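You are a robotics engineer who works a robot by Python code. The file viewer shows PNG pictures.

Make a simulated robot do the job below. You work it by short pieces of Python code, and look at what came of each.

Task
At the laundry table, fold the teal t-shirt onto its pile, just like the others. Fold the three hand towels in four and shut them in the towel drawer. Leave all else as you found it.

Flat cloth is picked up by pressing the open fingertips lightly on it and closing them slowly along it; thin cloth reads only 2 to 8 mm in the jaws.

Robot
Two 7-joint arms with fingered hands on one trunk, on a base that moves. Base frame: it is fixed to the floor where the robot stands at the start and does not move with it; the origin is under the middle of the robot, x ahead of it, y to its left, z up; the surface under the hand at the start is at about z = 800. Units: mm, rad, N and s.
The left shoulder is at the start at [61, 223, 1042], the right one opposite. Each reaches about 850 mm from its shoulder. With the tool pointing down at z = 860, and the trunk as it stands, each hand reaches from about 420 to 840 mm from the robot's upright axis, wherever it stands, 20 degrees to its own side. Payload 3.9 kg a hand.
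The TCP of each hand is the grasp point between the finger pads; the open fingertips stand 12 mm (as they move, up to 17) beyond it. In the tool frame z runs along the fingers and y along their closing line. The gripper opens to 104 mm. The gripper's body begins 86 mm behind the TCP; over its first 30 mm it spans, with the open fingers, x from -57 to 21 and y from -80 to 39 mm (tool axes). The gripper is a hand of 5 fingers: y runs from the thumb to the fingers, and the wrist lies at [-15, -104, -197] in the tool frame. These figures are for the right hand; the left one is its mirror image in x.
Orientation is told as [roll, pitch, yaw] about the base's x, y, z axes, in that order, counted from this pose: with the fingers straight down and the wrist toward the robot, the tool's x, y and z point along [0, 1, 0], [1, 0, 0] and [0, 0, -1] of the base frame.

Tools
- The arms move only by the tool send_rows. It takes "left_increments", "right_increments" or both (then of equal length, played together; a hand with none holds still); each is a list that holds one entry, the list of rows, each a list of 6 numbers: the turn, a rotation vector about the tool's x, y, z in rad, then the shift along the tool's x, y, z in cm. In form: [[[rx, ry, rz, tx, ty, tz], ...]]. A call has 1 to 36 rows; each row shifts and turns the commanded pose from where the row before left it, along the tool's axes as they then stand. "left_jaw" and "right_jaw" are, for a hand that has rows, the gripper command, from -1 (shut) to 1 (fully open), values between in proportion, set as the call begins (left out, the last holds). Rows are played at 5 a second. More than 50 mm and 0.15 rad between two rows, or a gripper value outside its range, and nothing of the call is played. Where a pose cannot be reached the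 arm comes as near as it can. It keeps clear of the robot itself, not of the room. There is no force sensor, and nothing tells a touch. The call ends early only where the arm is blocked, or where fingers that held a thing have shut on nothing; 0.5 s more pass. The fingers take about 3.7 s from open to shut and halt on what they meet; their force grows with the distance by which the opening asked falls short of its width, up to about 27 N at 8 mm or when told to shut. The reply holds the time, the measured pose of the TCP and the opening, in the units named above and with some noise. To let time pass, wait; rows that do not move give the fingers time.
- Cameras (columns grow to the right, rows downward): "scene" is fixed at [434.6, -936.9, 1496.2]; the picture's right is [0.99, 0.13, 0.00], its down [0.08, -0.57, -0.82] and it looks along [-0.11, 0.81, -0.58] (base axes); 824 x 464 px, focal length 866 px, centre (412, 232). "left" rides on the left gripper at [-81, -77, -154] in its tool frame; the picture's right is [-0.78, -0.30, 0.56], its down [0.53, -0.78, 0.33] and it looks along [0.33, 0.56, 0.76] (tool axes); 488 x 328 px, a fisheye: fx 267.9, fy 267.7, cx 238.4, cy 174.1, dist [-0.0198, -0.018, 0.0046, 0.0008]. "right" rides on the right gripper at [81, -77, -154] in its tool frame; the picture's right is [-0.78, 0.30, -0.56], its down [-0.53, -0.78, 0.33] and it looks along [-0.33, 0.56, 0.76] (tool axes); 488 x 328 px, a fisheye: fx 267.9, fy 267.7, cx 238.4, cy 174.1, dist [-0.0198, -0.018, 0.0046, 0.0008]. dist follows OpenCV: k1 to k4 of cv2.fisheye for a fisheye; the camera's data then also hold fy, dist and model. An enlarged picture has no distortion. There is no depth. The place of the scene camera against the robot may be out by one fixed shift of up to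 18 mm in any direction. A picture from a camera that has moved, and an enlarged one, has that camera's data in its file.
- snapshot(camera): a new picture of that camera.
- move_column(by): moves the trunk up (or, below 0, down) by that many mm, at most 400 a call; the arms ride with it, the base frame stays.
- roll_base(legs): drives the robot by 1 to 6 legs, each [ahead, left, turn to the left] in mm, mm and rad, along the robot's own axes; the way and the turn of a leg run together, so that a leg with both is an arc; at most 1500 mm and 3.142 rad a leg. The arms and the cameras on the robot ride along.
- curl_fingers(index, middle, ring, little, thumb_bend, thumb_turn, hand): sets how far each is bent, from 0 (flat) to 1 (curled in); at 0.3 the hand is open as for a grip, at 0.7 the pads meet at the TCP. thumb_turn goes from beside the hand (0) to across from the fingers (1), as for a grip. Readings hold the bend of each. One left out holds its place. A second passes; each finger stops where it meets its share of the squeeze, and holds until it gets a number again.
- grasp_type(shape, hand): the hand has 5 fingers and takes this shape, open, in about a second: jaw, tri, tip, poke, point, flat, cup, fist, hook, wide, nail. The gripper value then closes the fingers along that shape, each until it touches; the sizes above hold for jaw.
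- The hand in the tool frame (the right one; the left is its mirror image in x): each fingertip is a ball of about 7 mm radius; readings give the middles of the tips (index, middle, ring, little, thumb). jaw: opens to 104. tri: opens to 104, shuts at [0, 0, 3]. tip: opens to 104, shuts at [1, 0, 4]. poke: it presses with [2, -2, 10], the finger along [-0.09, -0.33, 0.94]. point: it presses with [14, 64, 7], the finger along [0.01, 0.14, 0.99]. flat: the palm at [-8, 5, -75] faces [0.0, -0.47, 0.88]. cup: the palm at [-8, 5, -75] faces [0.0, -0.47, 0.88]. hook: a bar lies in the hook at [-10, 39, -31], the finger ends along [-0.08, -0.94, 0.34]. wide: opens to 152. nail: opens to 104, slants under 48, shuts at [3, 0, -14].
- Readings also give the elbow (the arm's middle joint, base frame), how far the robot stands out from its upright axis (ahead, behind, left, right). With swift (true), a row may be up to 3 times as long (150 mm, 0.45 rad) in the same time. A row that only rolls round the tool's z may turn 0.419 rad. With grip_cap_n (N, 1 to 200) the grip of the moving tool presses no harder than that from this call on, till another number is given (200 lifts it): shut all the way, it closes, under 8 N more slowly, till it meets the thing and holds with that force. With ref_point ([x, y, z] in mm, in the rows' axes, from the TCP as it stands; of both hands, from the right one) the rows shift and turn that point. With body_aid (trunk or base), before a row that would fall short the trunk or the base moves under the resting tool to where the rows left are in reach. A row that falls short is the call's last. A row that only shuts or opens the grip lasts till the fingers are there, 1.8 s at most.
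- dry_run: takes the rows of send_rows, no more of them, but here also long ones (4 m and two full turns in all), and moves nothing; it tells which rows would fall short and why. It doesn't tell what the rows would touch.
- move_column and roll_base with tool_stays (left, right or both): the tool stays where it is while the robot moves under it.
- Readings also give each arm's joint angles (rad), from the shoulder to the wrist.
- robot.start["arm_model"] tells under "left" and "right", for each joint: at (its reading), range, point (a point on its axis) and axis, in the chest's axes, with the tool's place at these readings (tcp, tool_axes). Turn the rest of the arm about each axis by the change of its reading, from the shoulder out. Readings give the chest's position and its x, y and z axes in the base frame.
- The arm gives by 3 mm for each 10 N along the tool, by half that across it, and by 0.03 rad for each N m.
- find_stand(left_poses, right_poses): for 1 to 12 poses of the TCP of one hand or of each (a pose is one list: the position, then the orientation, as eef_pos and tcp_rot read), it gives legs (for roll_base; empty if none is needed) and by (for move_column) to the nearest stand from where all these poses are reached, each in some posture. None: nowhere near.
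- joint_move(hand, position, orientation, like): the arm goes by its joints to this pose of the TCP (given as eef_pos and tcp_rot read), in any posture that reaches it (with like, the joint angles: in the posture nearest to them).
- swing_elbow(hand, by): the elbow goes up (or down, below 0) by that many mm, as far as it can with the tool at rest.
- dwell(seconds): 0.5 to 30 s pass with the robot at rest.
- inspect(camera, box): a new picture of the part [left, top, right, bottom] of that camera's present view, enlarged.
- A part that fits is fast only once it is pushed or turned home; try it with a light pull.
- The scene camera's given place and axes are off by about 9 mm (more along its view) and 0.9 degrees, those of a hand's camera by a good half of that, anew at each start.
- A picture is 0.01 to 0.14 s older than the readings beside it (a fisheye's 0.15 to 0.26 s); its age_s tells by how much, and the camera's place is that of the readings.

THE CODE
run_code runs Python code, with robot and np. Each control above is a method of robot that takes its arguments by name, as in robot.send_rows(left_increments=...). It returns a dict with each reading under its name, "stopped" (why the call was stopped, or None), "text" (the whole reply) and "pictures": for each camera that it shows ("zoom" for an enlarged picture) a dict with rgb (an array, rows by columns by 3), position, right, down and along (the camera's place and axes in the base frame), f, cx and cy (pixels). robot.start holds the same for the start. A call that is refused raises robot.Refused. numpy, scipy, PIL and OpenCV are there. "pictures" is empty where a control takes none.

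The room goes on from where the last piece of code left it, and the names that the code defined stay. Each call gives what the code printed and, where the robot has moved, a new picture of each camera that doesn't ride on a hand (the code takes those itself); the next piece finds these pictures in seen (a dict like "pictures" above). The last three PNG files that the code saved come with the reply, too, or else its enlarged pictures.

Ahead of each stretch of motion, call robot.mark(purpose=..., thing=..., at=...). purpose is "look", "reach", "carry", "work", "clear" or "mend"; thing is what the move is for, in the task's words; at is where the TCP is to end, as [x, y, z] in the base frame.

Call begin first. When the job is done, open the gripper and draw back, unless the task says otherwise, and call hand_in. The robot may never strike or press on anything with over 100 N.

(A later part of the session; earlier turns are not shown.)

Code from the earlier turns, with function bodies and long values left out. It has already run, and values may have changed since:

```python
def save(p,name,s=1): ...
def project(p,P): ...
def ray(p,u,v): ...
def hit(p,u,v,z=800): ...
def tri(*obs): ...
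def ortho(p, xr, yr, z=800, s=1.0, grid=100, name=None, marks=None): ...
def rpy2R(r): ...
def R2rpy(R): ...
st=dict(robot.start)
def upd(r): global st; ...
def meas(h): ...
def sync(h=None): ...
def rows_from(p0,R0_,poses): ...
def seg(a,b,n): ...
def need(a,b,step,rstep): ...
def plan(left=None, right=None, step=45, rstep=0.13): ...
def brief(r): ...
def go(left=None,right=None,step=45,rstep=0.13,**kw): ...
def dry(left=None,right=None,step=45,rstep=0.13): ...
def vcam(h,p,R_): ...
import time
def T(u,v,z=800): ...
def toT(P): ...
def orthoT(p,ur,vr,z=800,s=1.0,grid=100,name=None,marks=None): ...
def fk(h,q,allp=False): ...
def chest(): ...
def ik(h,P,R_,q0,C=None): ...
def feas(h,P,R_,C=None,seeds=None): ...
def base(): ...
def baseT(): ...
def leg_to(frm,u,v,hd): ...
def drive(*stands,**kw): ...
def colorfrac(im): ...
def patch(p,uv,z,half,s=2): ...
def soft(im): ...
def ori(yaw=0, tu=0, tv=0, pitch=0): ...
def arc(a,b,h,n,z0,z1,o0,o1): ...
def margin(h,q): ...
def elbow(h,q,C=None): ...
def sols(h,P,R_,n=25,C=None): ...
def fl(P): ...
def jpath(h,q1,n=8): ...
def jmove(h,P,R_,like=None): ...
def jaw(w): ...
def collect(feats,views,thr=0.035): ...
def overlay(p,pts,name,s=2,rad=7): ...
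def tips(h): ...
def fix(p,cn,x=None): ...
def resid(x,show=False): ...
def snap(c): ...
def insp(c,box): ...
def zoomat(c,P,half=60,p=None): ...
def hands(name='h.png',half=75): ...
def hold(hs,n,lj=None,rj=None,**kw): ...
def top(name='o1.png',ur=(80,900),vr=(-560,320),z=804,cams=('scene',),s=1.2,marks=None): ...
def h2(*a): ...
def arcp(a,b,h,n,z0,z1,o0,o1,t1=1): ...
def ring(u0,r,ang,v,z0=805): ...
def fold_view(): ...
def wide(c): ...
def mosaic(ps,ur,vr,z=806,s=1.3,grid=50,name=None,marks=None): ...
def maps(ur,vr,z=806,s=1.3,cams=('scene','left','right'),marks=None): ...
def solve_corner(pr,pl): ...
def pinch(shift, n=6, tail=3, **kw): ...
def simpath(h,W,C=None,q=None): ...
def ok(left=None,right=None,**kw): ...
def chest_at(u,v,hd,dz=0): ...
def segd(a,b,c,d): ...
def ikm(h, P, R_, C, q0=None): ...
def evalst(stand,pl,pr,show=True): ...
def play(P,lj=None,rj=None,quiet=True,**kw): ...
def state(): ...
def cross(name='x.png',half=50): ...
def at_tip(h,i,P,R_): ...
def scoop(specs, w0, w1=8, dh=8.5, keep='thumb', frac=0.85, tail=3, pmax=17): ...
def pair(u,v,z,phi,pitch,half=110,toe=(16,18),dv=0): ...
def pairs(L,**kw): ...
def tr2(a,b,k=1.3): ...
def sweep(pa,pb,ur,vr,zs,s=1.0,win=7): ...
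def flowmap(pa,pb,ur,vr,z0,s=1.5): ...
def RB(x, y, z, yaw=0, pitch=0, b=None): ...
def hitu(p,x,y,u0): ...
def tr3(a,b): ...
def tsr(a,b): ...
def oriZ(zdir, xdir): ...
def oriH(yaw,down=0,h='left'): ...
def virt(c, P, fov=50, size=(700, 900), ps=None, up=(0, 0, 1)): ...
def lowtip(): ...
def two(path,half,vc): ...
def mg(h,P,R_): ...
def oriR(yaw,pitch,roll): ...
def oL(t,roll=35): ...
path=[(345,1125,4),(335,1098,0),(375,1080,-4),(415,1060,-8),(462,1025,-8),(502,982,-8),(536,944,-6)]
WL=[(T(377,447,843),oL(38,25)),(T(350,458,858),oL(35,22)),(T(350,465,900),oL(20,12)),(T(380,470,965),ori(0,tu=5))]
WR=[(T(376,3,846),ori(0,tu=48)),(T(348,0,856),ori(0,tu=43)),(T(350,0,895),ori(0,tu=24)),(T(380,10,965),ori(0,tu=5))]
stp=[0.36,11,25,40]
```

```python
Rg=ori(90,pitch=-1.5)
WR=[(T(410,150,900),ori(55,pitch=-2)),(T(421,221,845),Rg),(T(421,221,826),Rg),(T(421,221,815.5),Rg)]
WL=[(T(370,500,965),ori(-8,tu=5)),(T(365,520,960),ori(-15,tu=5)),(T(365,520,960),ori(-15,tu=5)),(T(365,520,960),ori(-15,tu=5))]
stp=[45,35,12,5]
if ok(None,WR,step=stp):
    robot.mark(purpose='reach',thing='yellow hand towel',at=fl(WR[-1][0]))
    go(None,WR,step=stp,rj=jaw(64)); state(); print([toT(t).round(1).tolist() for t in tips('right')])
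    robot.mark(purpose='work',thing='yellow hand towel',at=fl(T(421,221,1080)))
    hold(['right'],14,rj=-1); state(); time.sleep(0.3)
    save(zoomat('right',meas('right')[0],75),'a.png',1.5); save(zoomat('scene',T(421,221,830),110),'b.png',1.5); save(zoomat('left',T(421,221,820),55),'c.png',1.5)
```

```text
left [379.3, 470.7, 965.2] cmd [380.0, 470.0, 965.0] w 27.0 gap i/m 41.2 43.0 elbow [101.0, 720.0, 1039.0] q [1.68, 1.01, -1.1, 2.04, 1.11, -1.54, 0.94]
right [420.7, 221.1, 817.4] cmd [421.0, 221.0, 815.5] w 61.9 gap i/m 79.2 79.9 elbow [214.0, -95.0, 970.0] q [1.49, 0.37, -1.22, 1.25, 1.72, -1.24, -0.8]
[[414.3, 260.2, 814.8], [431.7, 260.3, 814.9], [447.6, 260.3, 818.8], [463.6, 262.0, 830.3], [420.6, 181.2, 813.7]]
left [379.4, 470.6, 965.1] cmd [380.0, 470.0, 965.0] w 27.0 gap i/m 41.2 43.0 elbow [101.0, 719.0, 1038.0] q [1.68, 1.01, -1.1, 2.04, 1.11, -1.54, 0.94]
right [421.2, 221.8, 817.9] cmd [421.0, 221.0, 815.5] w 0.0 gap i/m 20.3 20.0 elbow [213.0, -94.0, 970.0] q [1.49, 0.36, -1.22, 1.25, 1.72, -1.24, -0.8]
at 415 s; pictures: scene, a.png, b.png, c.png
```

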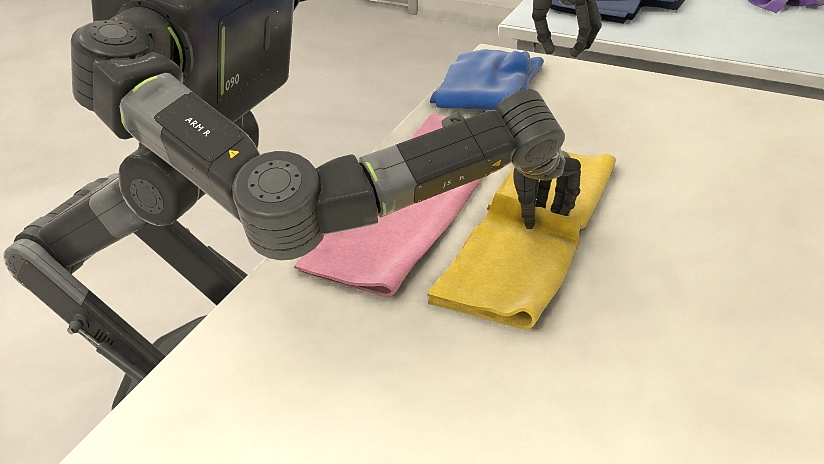

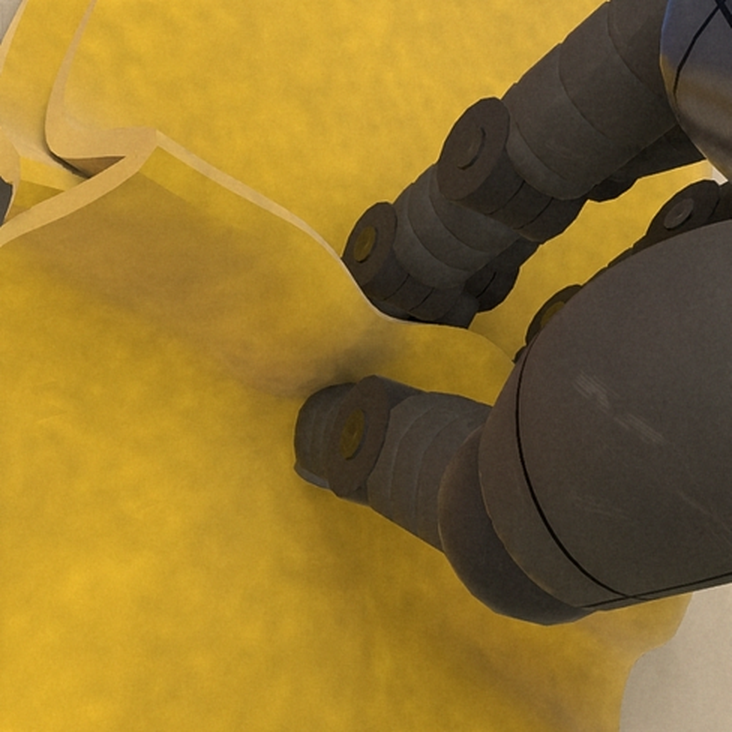

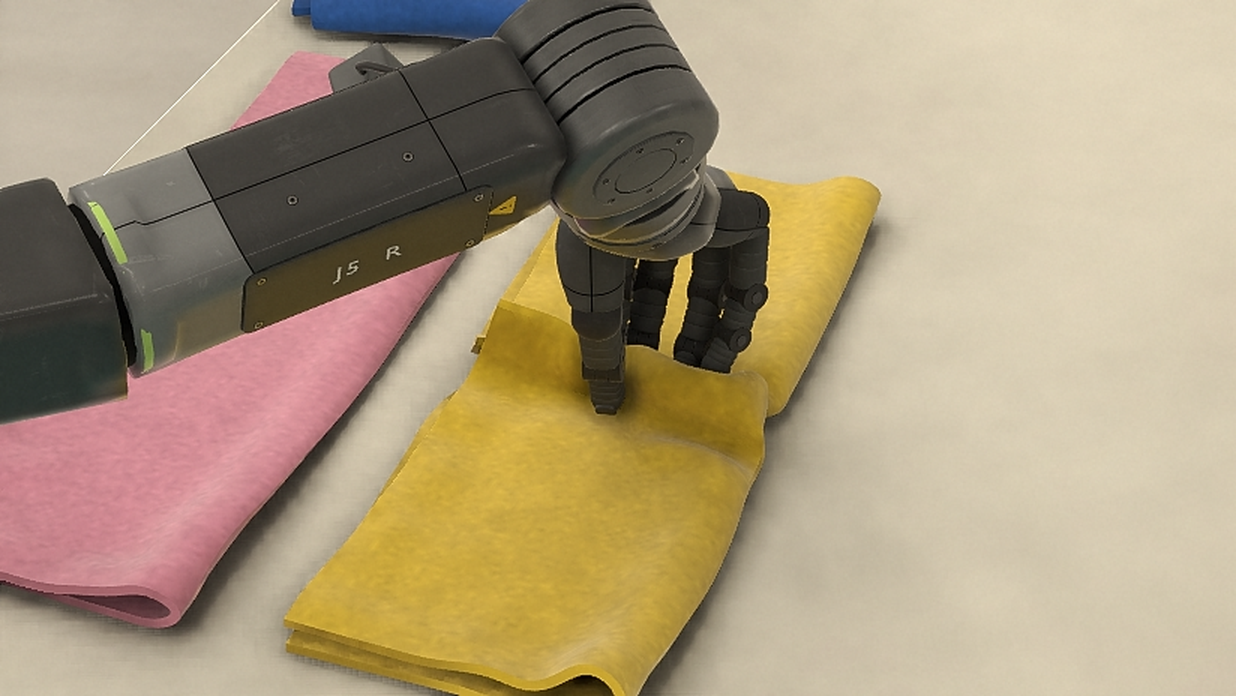

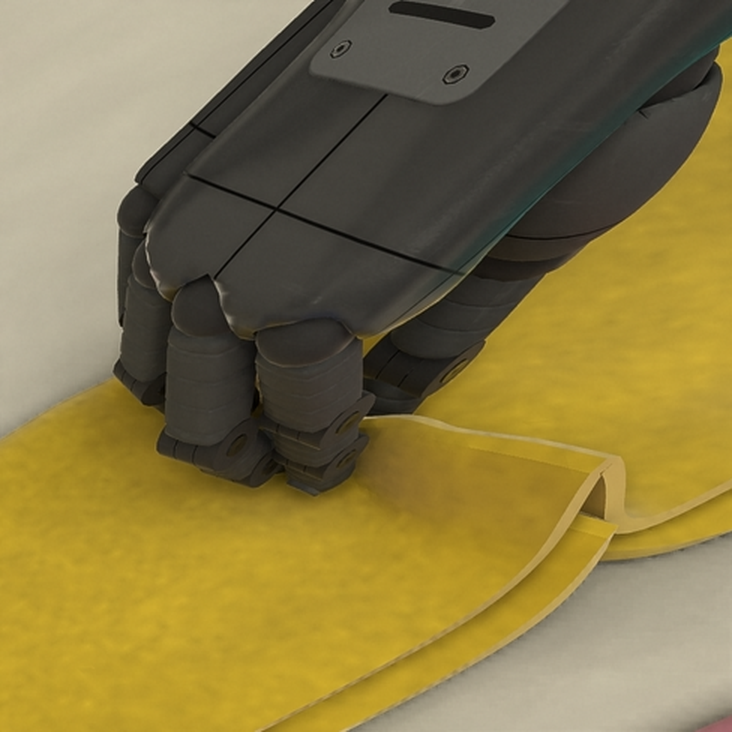

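```python
go(None,[(T(421,221,860),Rg),(T(421,221,1075),ori(85,pitch=-4))],step=[12,22]); state(); time.sleep(1.0)
save(zoomat('scene',T(421,221,950),115),'b.png',1.5); save(virt('left',T(421,221,950),fov=50,size=(700,800)),'c.png'); save(snap('right'),'a.png',2)
```

```text
left [379.6, 470.6, 965.1] cmd [380.0, 470.0, 965.0] w 27.0 gap i/m 41.2 43.0 elbow [101.0, 720.0, 1039.0] q [1.68, 1.01, -1.1, 2.04, 1.1, -1.53, 0.94]
right [418.9, 221.0, 1076.8] cmd [421.0, 221.0, 1075.0] w 0.0 gap i/m 19.6 21.5 elbow [222.0, -67.0, 1113.0] q [1.94, 0.28, -1.1, 1.05, 1.9, -1.53, -0.59]
at 421 s; pictures: scene, b.png, c.png, a.png
```

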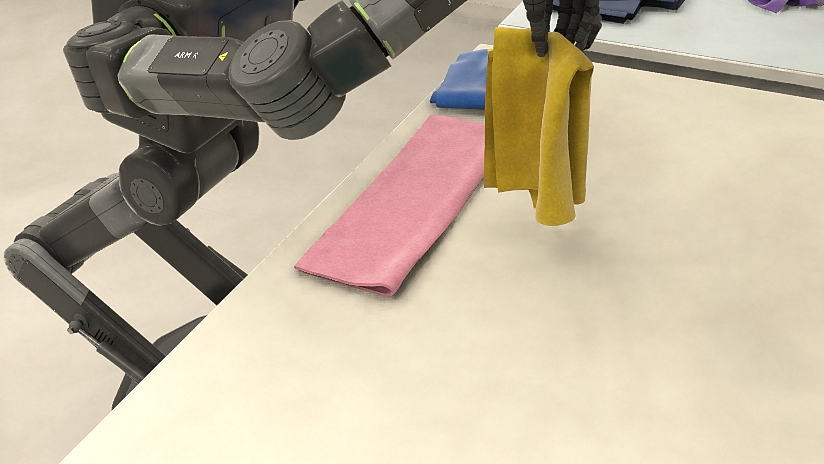

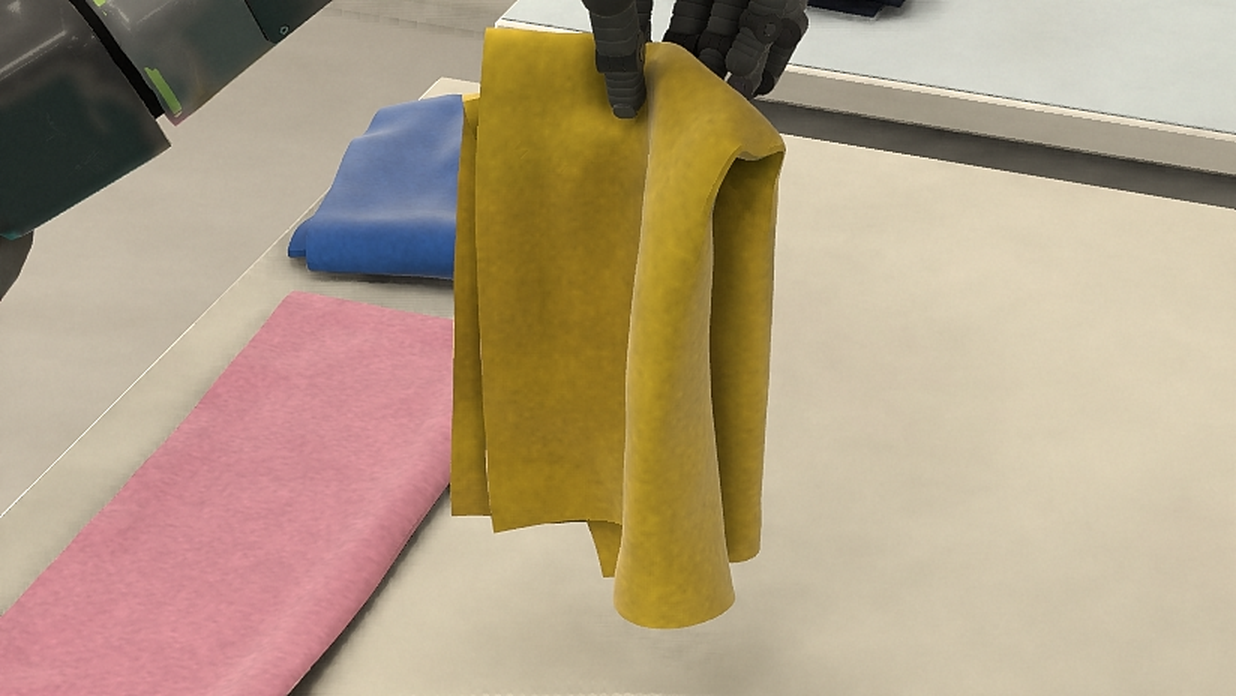

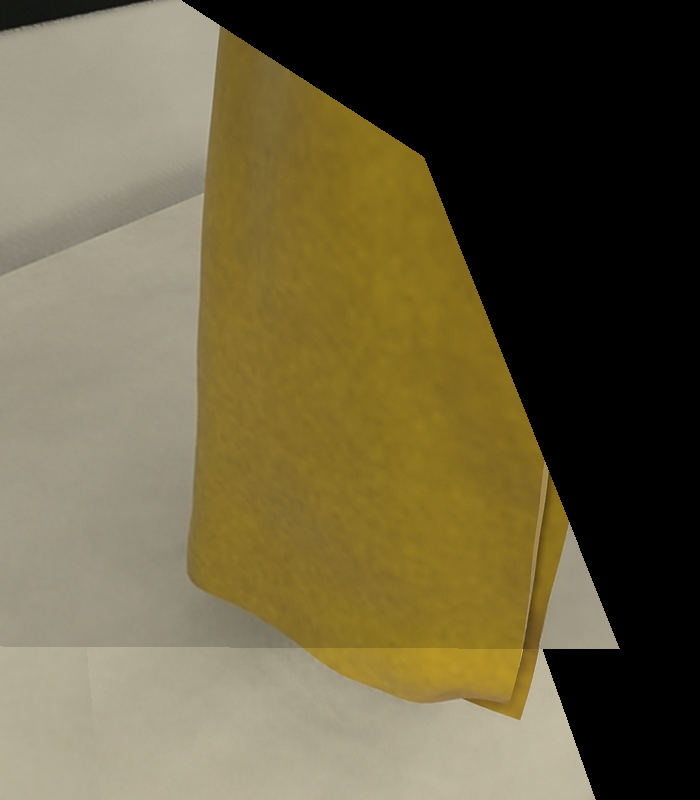

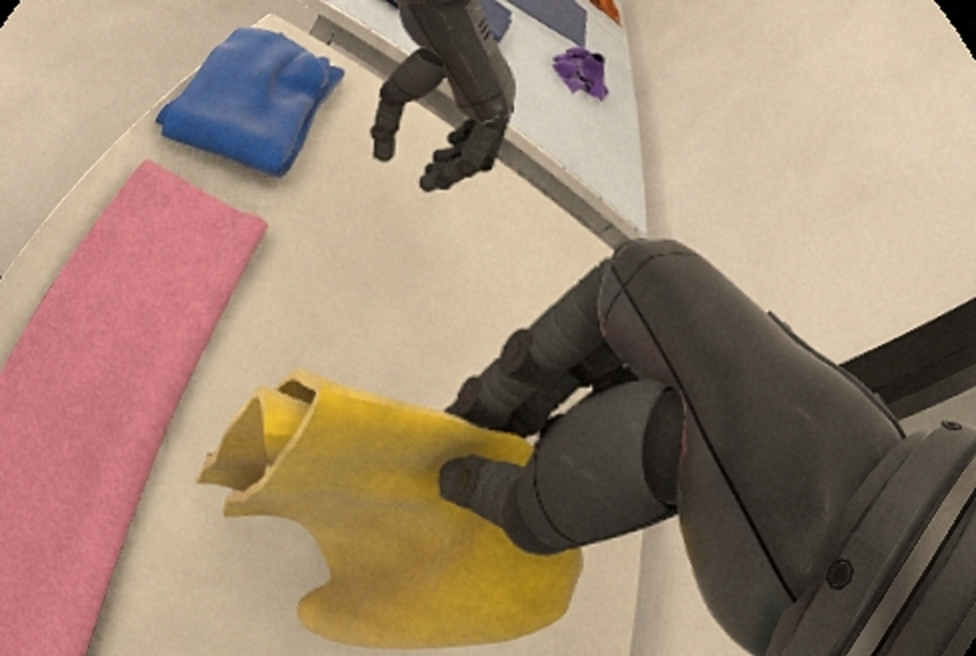

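```python
print({k:v for k,v in st.items() if 'right' in k and ('finger' in k or 'bend' in k)})
r=upd(robot.curl_fingers(ring=0.35,little=0.35,hand='right')); state(); print({k:v for k,v in st.items() if 'right' in k and ('finger' in k or 'bend' in k)}); time.sleep(1.0)
save(zoomat('scene',T(421,221,950),115),'b.png',1.5); save(snap('right'),'a.png',2)
```

```text
{'right_bend': [0.69, 0.7, 0.71, 0.72, 0.66, 1.0], 'right_fingertips': [[7.2, 3.9, 4.0], [-10.8, 5.4, 4.4], [-26.9, 1.3, 0.6], [-43.2, 1.4, -13.2], [-1.2, -13.8, 2.9]]}
left [379.6, 470.6, 965.0] cmd [380.0, 470.0, 965.0] w 27.0 gap i/m 41.2 43.0 elbow [101.0, 720.0, 1039.0] q [1.68, 1.01, -1.1, 2.04, 1.1, -1.53, 0.94]
right [419.0, 221.0, 1076.6] cmd [421.0, 221.0, 1075.0] w 3.8 gap i/m 18.3 21.5 elbow [222.0, -67.0, 1113.0] q [1.94, 0.28, -1.1, 1.05, 1.9, -1.53, -0.59]
{'right_bend': [0.7, 0.7, 0.47, 0.44, 0.66, 1.0], 'right_fingertips': [[6.5, 2.8, 4.0], [-10.8, 5.4, 4.4], [-27.3, 36.1, 3.3], [-44.6, 44.1, -14.1], [-1.2, -13.8, 2.9]]}
at 424 s; pictures: scene, b.png, a.png
```

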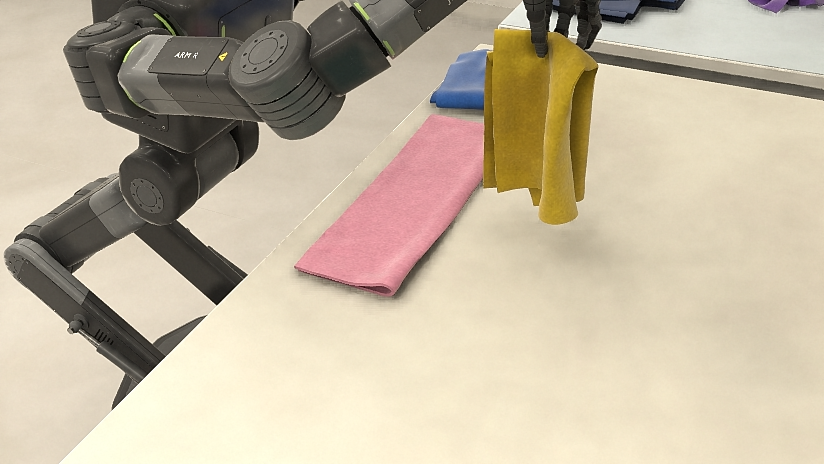

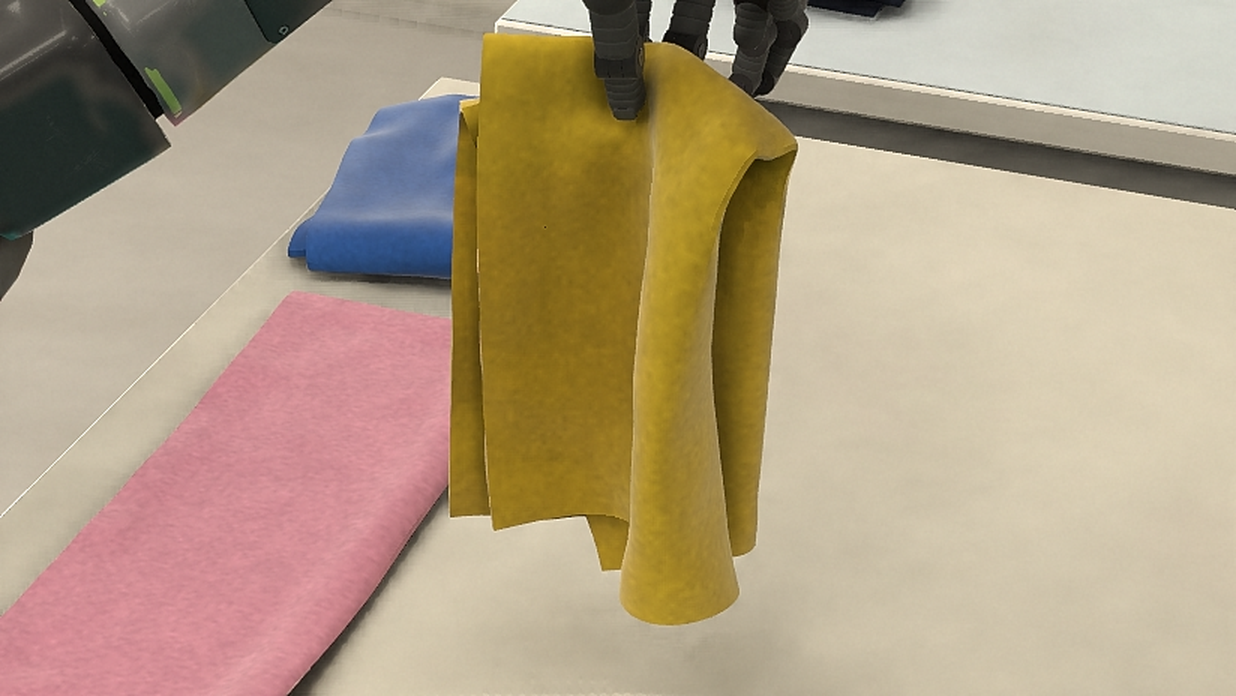

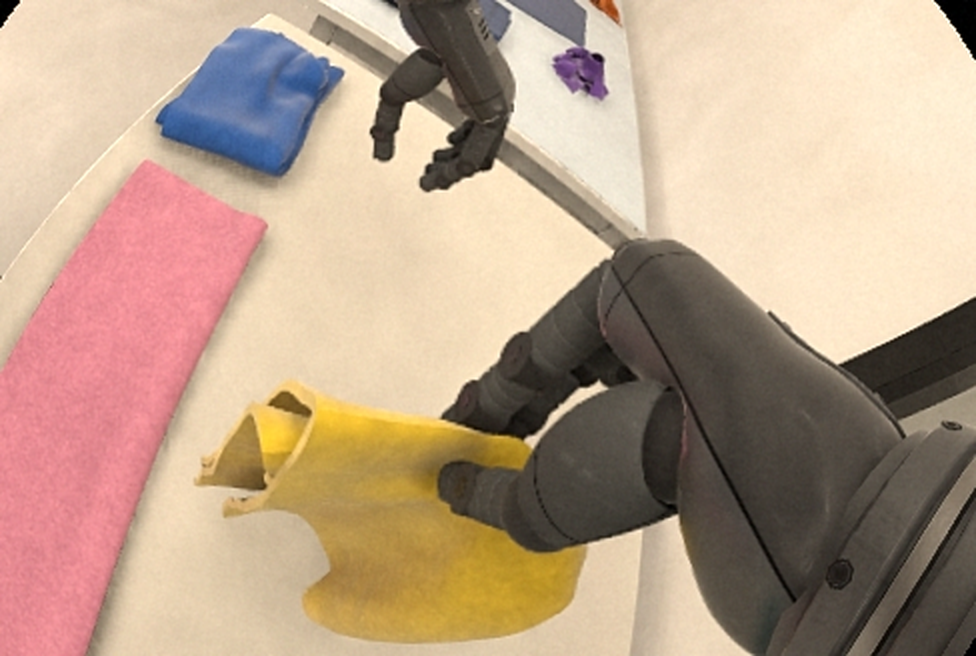

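```python
BAR=np.array([84,500,703.])
def hookpose(du=0,dz=0,pitch=-70,yaw=0):
    R_=ori(yaw,pitch=pitch); return (T(*(BAR+[du,0,dz]))-R_@np.array([10,39,-31.]),R_)
for b in[(-566,330,0),(-566,400,0),(-600,330,0)]:
    for pt in(-55,-70):
        for du in(0,-300,-350):
            P,R_=hookpose(du,0,pt); C=chest_at(*b); q,e=ikm('left',P,R_,C); m=margin('left',q); pts=[C[0]+C[1]@a for a in fk('left',q,True)[2]]
            print(b,pt,du,'e%.0f m%.2f j%d'%(e,m.min(),m.argmin()+1),np.round(q,1),'elb',toT(pts[3]).round(),'wr',toT(pts[5]).round())
```

```text
(-566, 330, 0) -55 0 e0 m0.58 j3 [ 1.2  0.5 -2.   1.3 -0.8 -1.2  2.4] elb [-254.  694.  885.] wr [-134.  505.  681.]
(-566, 330, 0) -55 -300 e0 m0.50 j4 [ 0.2  0.8 -1.3  2.  -1.5 -1.3  1.9] elb [-507.  775.  799.] wr [-434.  505.  681.]
(-566, 330, 0) -55 -350 e0 m0.33 j6 [ 0.4  0.8 -1.8  2.   1.7  1.7 -1.2] elb [-460.  779.  808.] wr [-484.  505.  681.]
(-566, 330, 0) -70 0 e0 m0.55 j7 [ 0.8  0.4 -1.2  1.  -1.6 -1.1  2.4] elb [-328.  657.  787.] wr [-121.  505.  625.]
(-566, 330, 0) -70 -300 e0 m0.72 j6 [-0.   0.6 -1.   1.8 -1.9 -1.3  2.2] elb [-548.  737.  773.] wr [-421.  505.  625.]
(-566, 330, 0) -70 -350 e0 m0.33 j6 [ 0.3  0.7 -1.6  1.8  1.4  1.7 -1.1] elb [-484.  760.  788.] wr [-471.  505.  625.]
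(-566, 400, 0) -55 0 e0 m0.77 j2 [ 0.9  0.4 -1.4  1.3 -1.  -1.   2. ] elb [-305.  724.  803.] wr [-134.  505.  681.]
(-566, 400, 0) -55 -300 e0 m0.56 j4 [-0.1  0.5 -0.9  2.  -1.7 -1.   1.8] elb [-591.  754.  753.] wr [-434.  505.  681.]
(-566, 400, 0) -55 -350 e0 m0.54 j4 [-0.3  0.5 -0.9  2.  -1.9 -1.   1.9] elb [-635.  753.  769.] wr [-484.  505.  681.]
(-566, 400, 0) -70 0 e0 m0.63 j7 [ 0.9  0.2 -1.4  0.9 -1.4 -1.2  2.4] elb [-302.  682.  792.] wr [-121.  505.  625.]
(-566, 400, 0) -70 -300 e0 m0.33 j5 [-0.3  0.1 -0.5  1.7 -2.5 -0.9  2.4] elb [-651.  659.  750.] wr [-421.  505.  625.]
(-566, 400, 0) -70 -350 e0 m0.33 j6 [ 0.3  0.6 -1.6  1.8  1.4  1.7 -1.2] elb [-473.  779.  755.] wr [-471.  505.  625.]
(-600, 330, 0) -55 0 e0 m0.59 j3 [ 1.2  0.4 -2.   1.2 -0.8 -1.1  2.4] elb [-279.  676.  885.] wr [-134.  505.  681.]
(-600, 330, 0) -55 -300 e0 m0.29 j6 [ 0.8  0.8 -2.   2.  -1.2 -1.7  2. ] elb [-403.  766.  832.] wr [-434.  505.  681.]
(-600, 330, 0) -55 -350 e0 m0.32 j6 [ 0.6  0.8 -1.8  2.   1.8  1.7 -1.2] elb [-456.  776.  815.] wr [-484.  505.  681.]
(-600, 330, 0) -70 0 e0 m0.60 j2 [ 0.7  0.2 -0.8  0.8  1.1  0.8 -0.5] elb [-370.  606.  767.] wr [-121.  505.  625.]
(-600, 330, 0) -70 -300 e0 m0.30 j6 [ 0.6  0.7 -1.8  1.7 -1.5 -1.7  2.1] elb [-433.  751.  802.] wr [-421.  505.  625.]
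(-600, 330, 0) -70 -350 e0 m0.31 j6 [ 0.4  0.7 -1.7  1.8  1.5  1.7 -1.1] elb [-482.  758.  792.] wr [-471.  505.  625.]
at 424 s; pictures: none, as the robot has not moved
```

```python
robot.mark(purpose='carry',thing='yellow hand towel',at=fl(T(0,363,1075)))
drive((-570,370,0))
robot.mark(purpose='reach',thing='towel drawer',at=fl(hookpose()[0]))
r=upd(robot.grasp_type(shape='hook',hand='left')); print(st['left_fingertips'],st['left_bend'],st['left_gripper_width']); state(); time.sleep(0.3)
save(snap('left'),'a.png',2)
```

```text
legs [[-419.27  142.3    -0.  ]] -> baseT [-5.646e+02  3.706e+02 -2.000e-01] stopped None
[[-8.2, 33.8, -16.0], [11.4, 40.3, -6.8], [28.3, 31.8, -16.0], [45.9, 24.1, -29.0], [-47.8, 49.7, -41.8]] [0.58, 0.48, 0.56, 0.64, 0.76, 0.13] 39.9
left [-36.0, 613.3, 965.4] cmd [-35.6, 613.3, 965.3] w 39.9 gap i/m 49.9 69.4 elbow [-315.0, 862.0, 1039.0] q [1.68, 1.01, -1.1, 2.04, 1.11, -1.53, 0.94]
right [4.1, 363.8, 1076.8] cmd [4.4, 363.8, 1076.6] w 3.8 gap i/m 18.4 22.4 elbow [-193.0, 76.0, 1113.0] q [1.94, 0.28, -1.1, 1.04, 1.9, -1.54, -0.59]
at 429 s; pictures: scene, a.png
```

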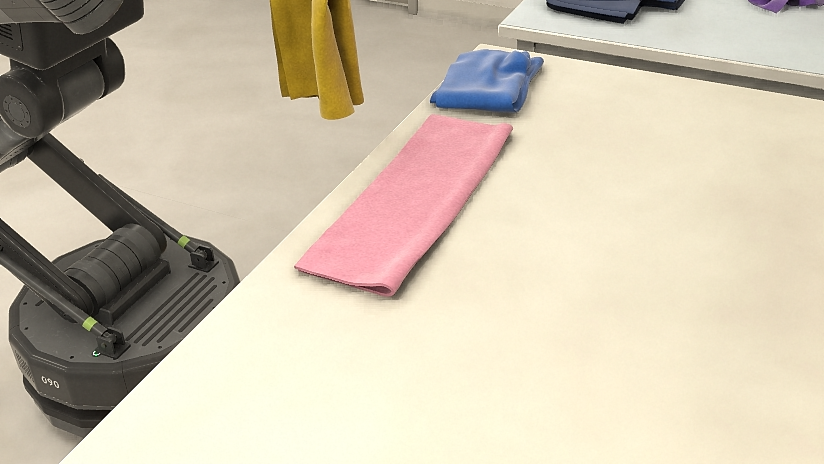

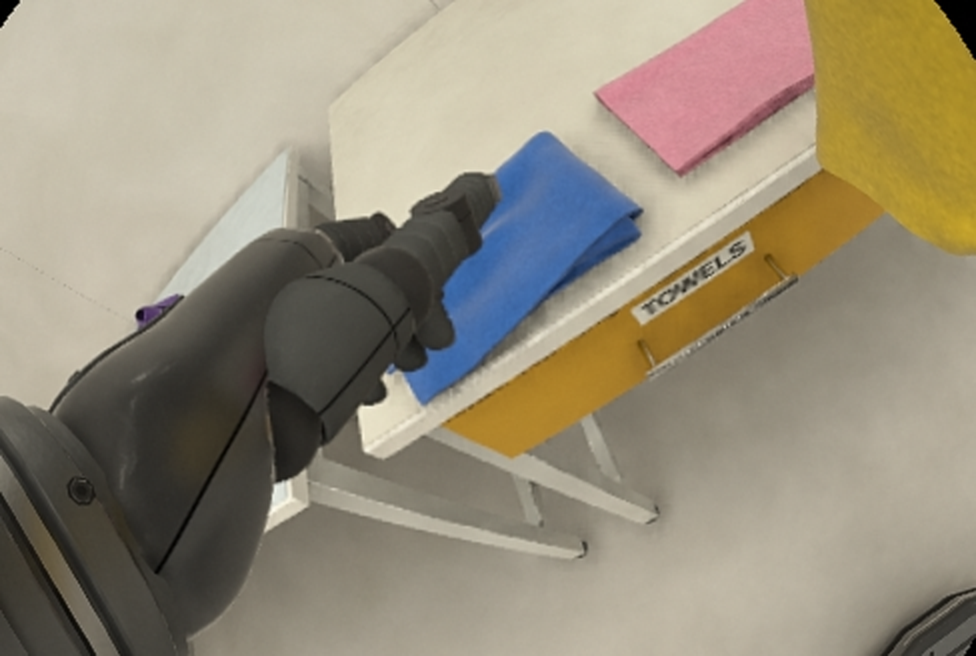

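```python
pA=zoomat('left',T(*BAR),42)
Pk,Rk=hookpose(0,0,-65)
WL=[(T(-20,590,850),ori(0,pitch=-25)),(T(10,540,750),ori(0,pitch=-50)),hookpose(-45,35,-65)]
print(toT(Pk).round(), ok(WL+[hookpose(0,30,-65),hookpose(0,0,-65),hookpose(-300,0,-65)],None,step=40))
if ok(WL,None,step=40): go(WL,None,step=40)
state(); print(st['left_fingertips'],st['left_bend']); print([toT(t).round().tolist() for t in tips('left')]); time.sleep(0.3)
pB=zoomat('left',T(*BAR),95); save(pA,'b.png',1.5); save(pB,'a.png',1.5); save(snap('left'),'c.png',2)
```

```text
[ 96. 490. 655.] True
left [49.3, 489.9, 690.2] cmd [50.6, 490.0, 689.6] w 39.9 gap i/m 50.5 69.1 elbow [-319.0, 737.0, 814.0] q [0.85, 0.51, -1.47, 1.45, -1.18, -1.21, 2.11]
right [4.1, 363.1, 1076.7] cmd [4.4, 363.8, 1076.6] w 3.8 gap i/m 18.4 22.4 elbow [-193.0, 76.0, 1113.0] q [1.94, 0.28, -1.1, 1.04, 1.9, -1.54, -0.59]
[[-7.6, 32.9, -16.8], [11.6, 36.6, -10.1], [27.6, 31.3, -15.7], [45.5, 21.4, -29.9], [-49.1, 48.0, -41.2]] [0.59, 0.53, 0.58, 0.68, 0.77, 0.14]
[[48.0, 482.0, 727.0], [56.0, 502.0, 728.0], [49.0, 518.0, 725.0], [32.0, 536.0, 722.0], [32.0, 441.0, 751.0]]
at 434 s; pictures: scene, b.png, a.png, c.png
```

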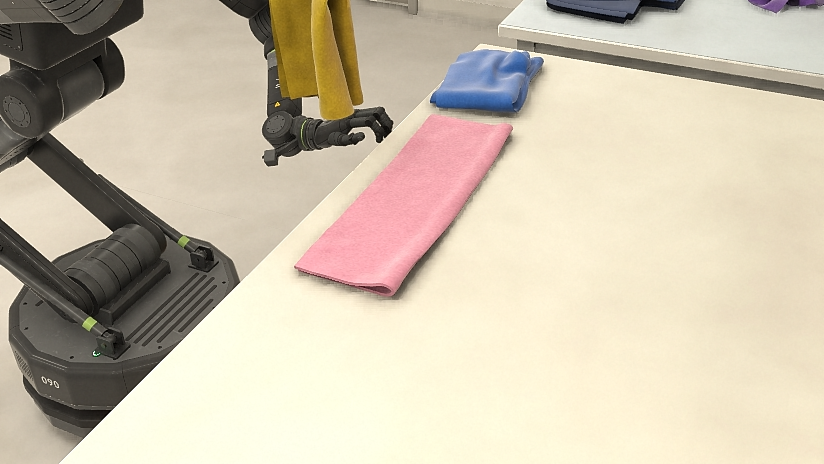

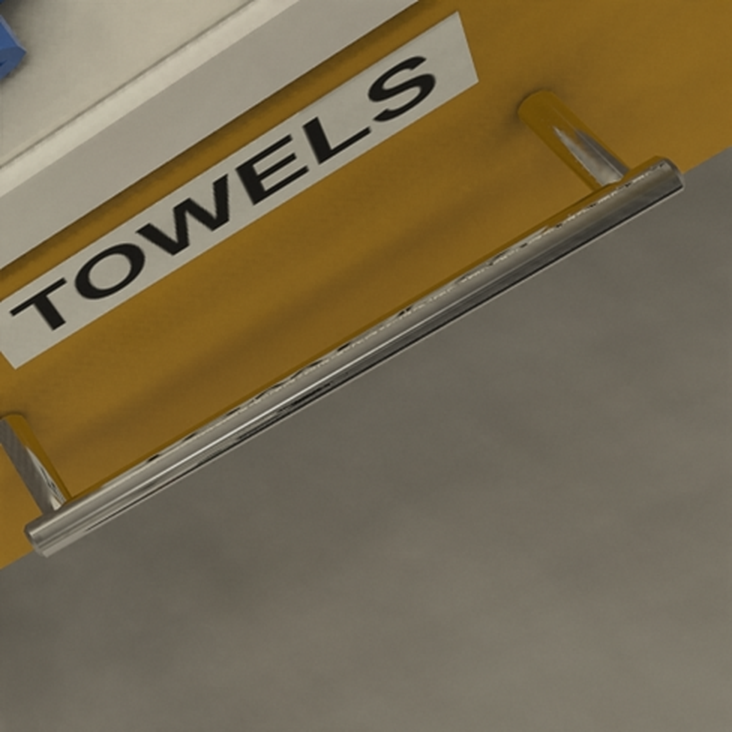

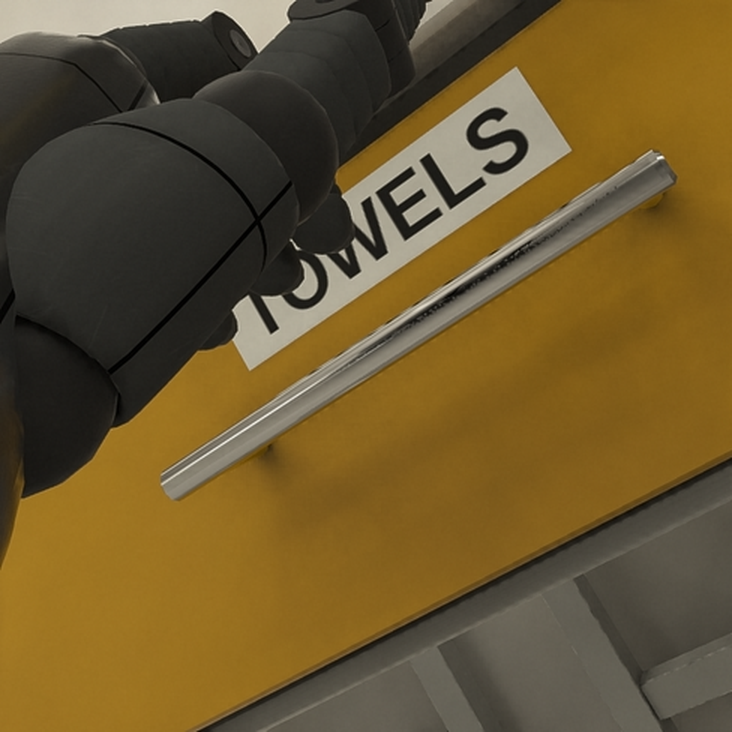

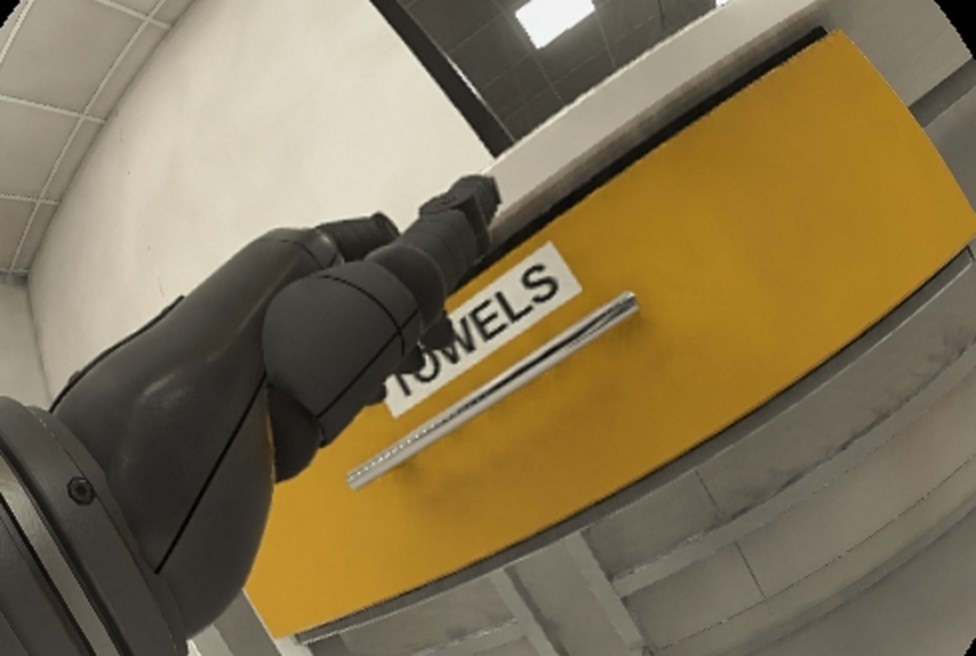

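```python
for n_,a,b in[('bar R',(674,172),(665,168)),('bar L',(36,541),(167,487)),('label tr',(458,11),(517,67)),('label br',(478,81),(571,150)),('label bl',(15,368),(249,369))]:
    X,e=tri((pA,a[0]/1.5,a[1]/1.5),(pB,b[0]/1.5,b[1]/1.5)); print(n_,toT(X).round(1),e)
f=snap('left'); print('front top R',hitu(f,835/2,31/2,119),'bottom L',hitu(f,277/2,638/2,119),'bottom R',hitu(f,972/2,238/2,119))
save(zoomat('scene',T(30,490,730),30),'a.png',1.5)
```

```text
bar R [ 86.2 418.8 700.9] [0.6, 0.6]
bar L [ 87.9 576.7 701.8] [0.0, 0.0]
label tr [120.7 437.6 748.7] [0.0, 0.0]
label br [120.4 437.7 721.5] [0.0, 0.0]
label bl [121.9 556.8 721.8] [0.7, 0.7]
front top R [119. 247. 756.] bottom L [119. 739. 637.] bottom R [119. 253. 634.]
at 434 s; pictures: a.png
```

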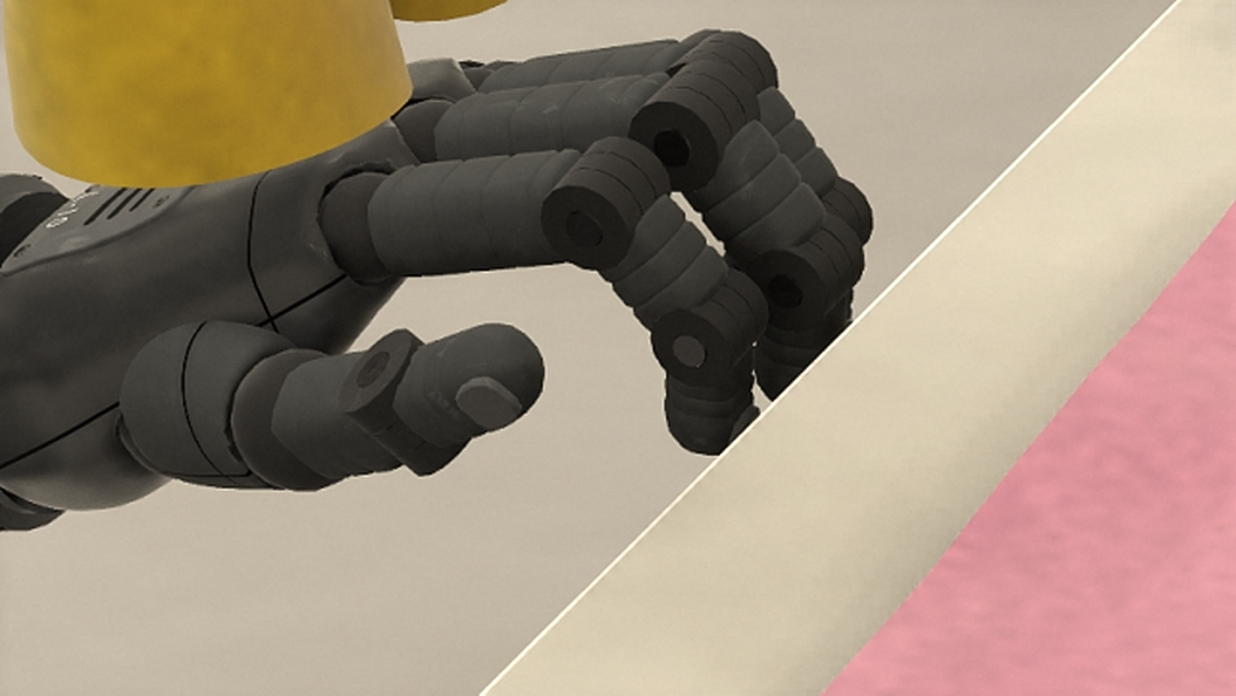

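```python
upd(robot.curl_fingers(little=0.3,hand='left')); print(st['left_fingertips'])
Rk=ori(0,pitch=-74)
WL=[(T(92,488,688),Rk),(T(108,488,683),Rk),(T(108,488,658),Rk)]
if ok(WL+[(T(-220,488,658),Rk)],None,step=30):
    go(WL,None,step=[18,8,7])
state(); print([toT(t).round().tolist() for t in tips('left')]); time.sleep(0.3)
save(zoomat('left',T(87,500,701),60),'a.png',1.5)
```

```text
[[-7.6, 32.9, -16.8], [11.6, 36.6, -10.1], [27.6, 31.3, -15.7], [43.0, 19.8, -20.2], [-49.1, 48.0, -41.2]]
left [106.6, 487.3, 659.3] cmd [108.0, 488.0, 658.0] w 35.3 gap i/m 50.5 69.1 elbow [-294.0, 660.0, 801.0] q [0.89, 0.26, -1.5, 0.87, -1.41, -1.24, 2.49]
right [4.1, 362.7, 1076.8] cmd [4.4, 363.8, 1076.6] w 3.8 gap i/m 18.4 22.4 elbow [-193.0, 76.0, 1113.0] q [1.94, 0.28, -1.1, 1.04, 1.9, -1.54, -0.59]
[[99.0, 480.0, 696.0], [107.0, 499.0, 697.0], [100.0, 515.0, 694.0], [105.0, 533.0, 714.0], [80.0, 438.0, 717.0]]
at 438 s; pictures: scene, a.png
```

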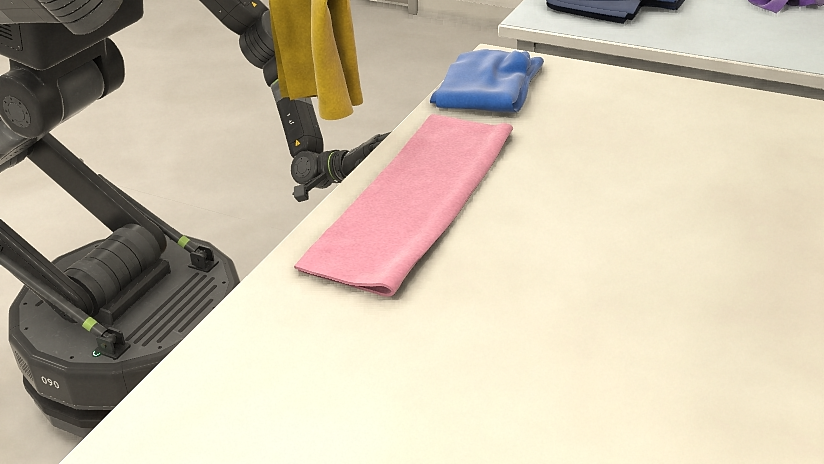

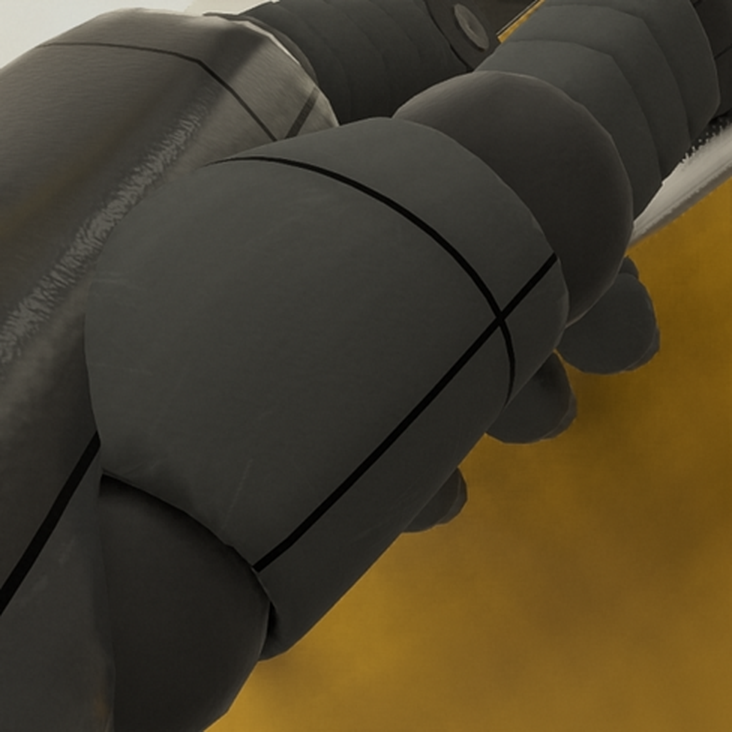

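```python
robot.mark(purpose='work',thing='towel drawer',at=fl(T(-190,488,656)))
go([(T(100,488,655),Rk),(T(50,488,655),Rk)],None,step=[6,12]); state(); print([toT(t).round().tolist() for t in tips('left')])
time.sleep(0.3); save(snap('left'),'a.png',2); save(snap('right'),'b.png',2)
```

```text
left [54.7, 488.3, 656.8] cmd [50.0, 488.0, 655.0] w 35.0 gap i/m 50.7 69.1 elbow [-316.0, 698.0, 795.0] q [0.83, 0.38, -1.53, 1.14, -1.39, -1.32, 2.35]
right [4.3, 362.8, 1076.7] cmd [4.4, 363.8, 1076.6] w 3.8 gap i/m 18.4 22.4 elbow [-193.0, 75.0, 1113.0] q [1.94, 0.28, -1.09, 1.05, 1.9, -1.54, -0.58]
[[51.0, 480.0, 695.0], [56.0, 500.0, 695.0], [51.0, 516.0, 692.0], [53.0, 535.0, 717.0], [29.0, 439.0, 714.0]]
at 440 s; pictures: scene, a.png, b.png
```

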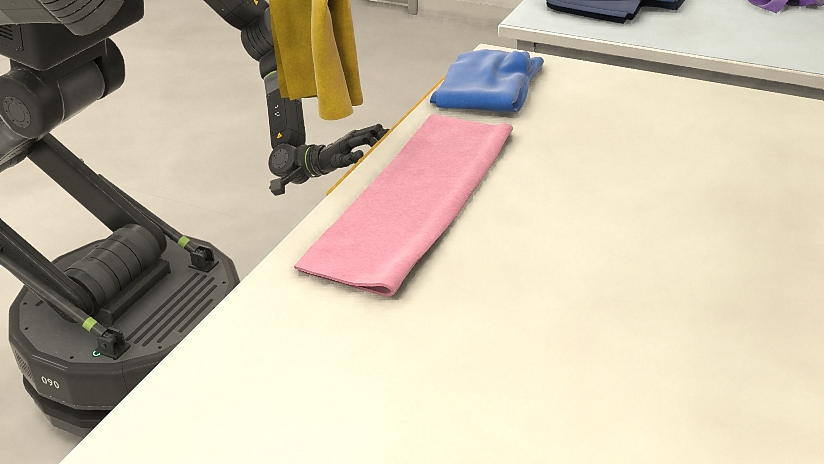

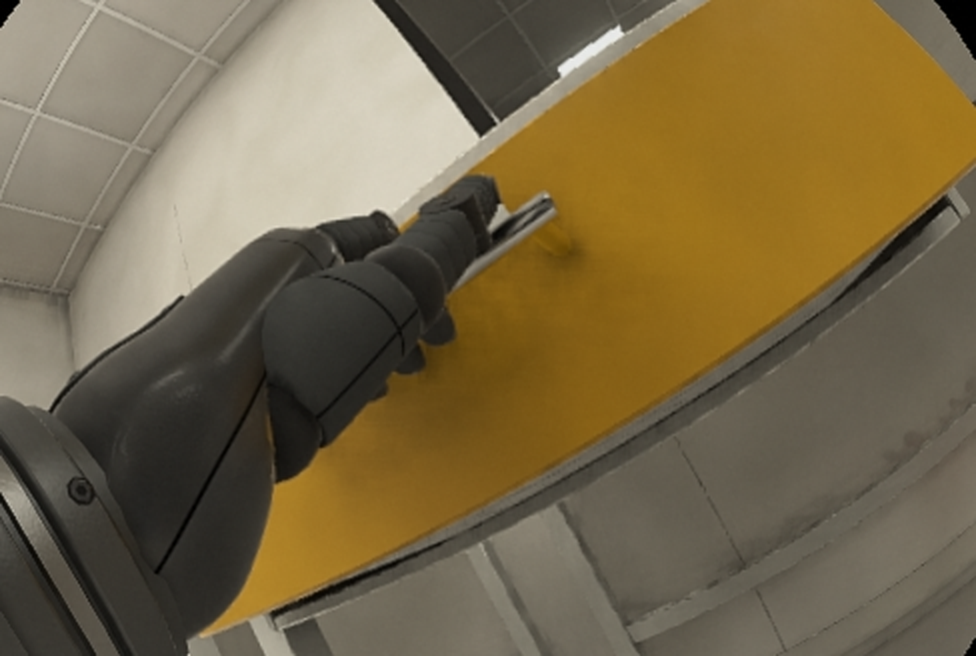

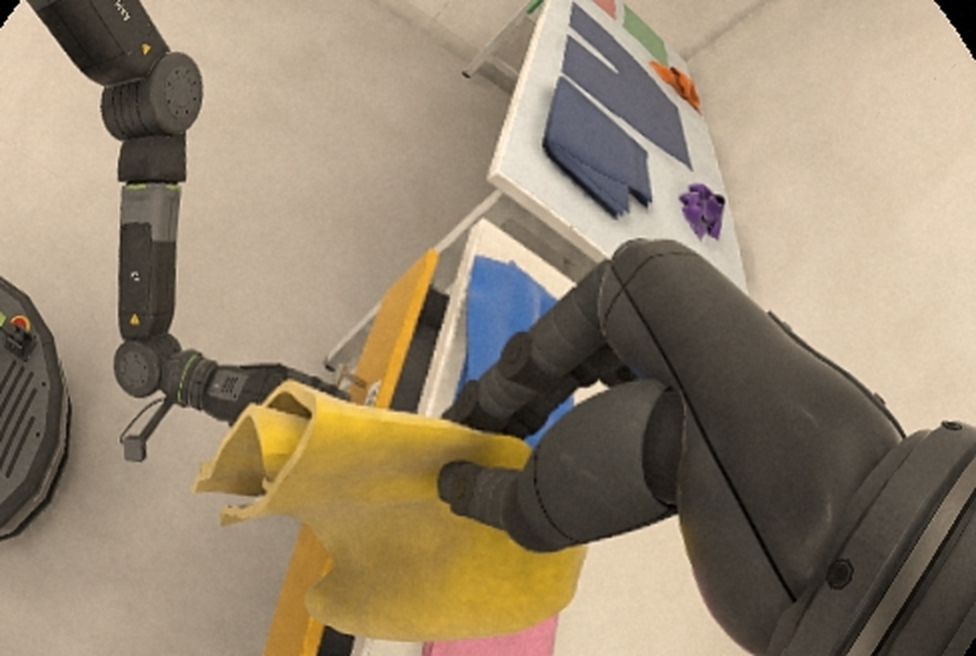

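```python
go([(T(-110,488,655),Rk)],None,step=25); print(toT(meas('left')[0]).round(1))
time.sleep(0.3); save(snap('right'),'b.png',2); save(zoomat('scene',T(0,480,700),110),'a.png',1.5); state()
```

```text
[-105.6  489.3  656.5]
left [-105.6, 489.3, 656.5] cmd [-110.0, 488.0, 655.0] w 35.0 gap i/m 50.4 69.1 elbow [-389.0, 752.0, 780.0] q [0.6, 0.56, -1.6, 1.58, -1.52, -1.57, 2.12]
right [4.3, 363.3, 1076.8] cmd [4.4, 363.8, 1076.6] w 3.8 gap i/m 18.4 22.4 elbow [-193.0, 76.0, 1113.0] q [1.94, 0.28, -1.1, 1.04, 1.9, -1.54, -0.59]
at 444 s; pictures: scene, b.png, a.png
```

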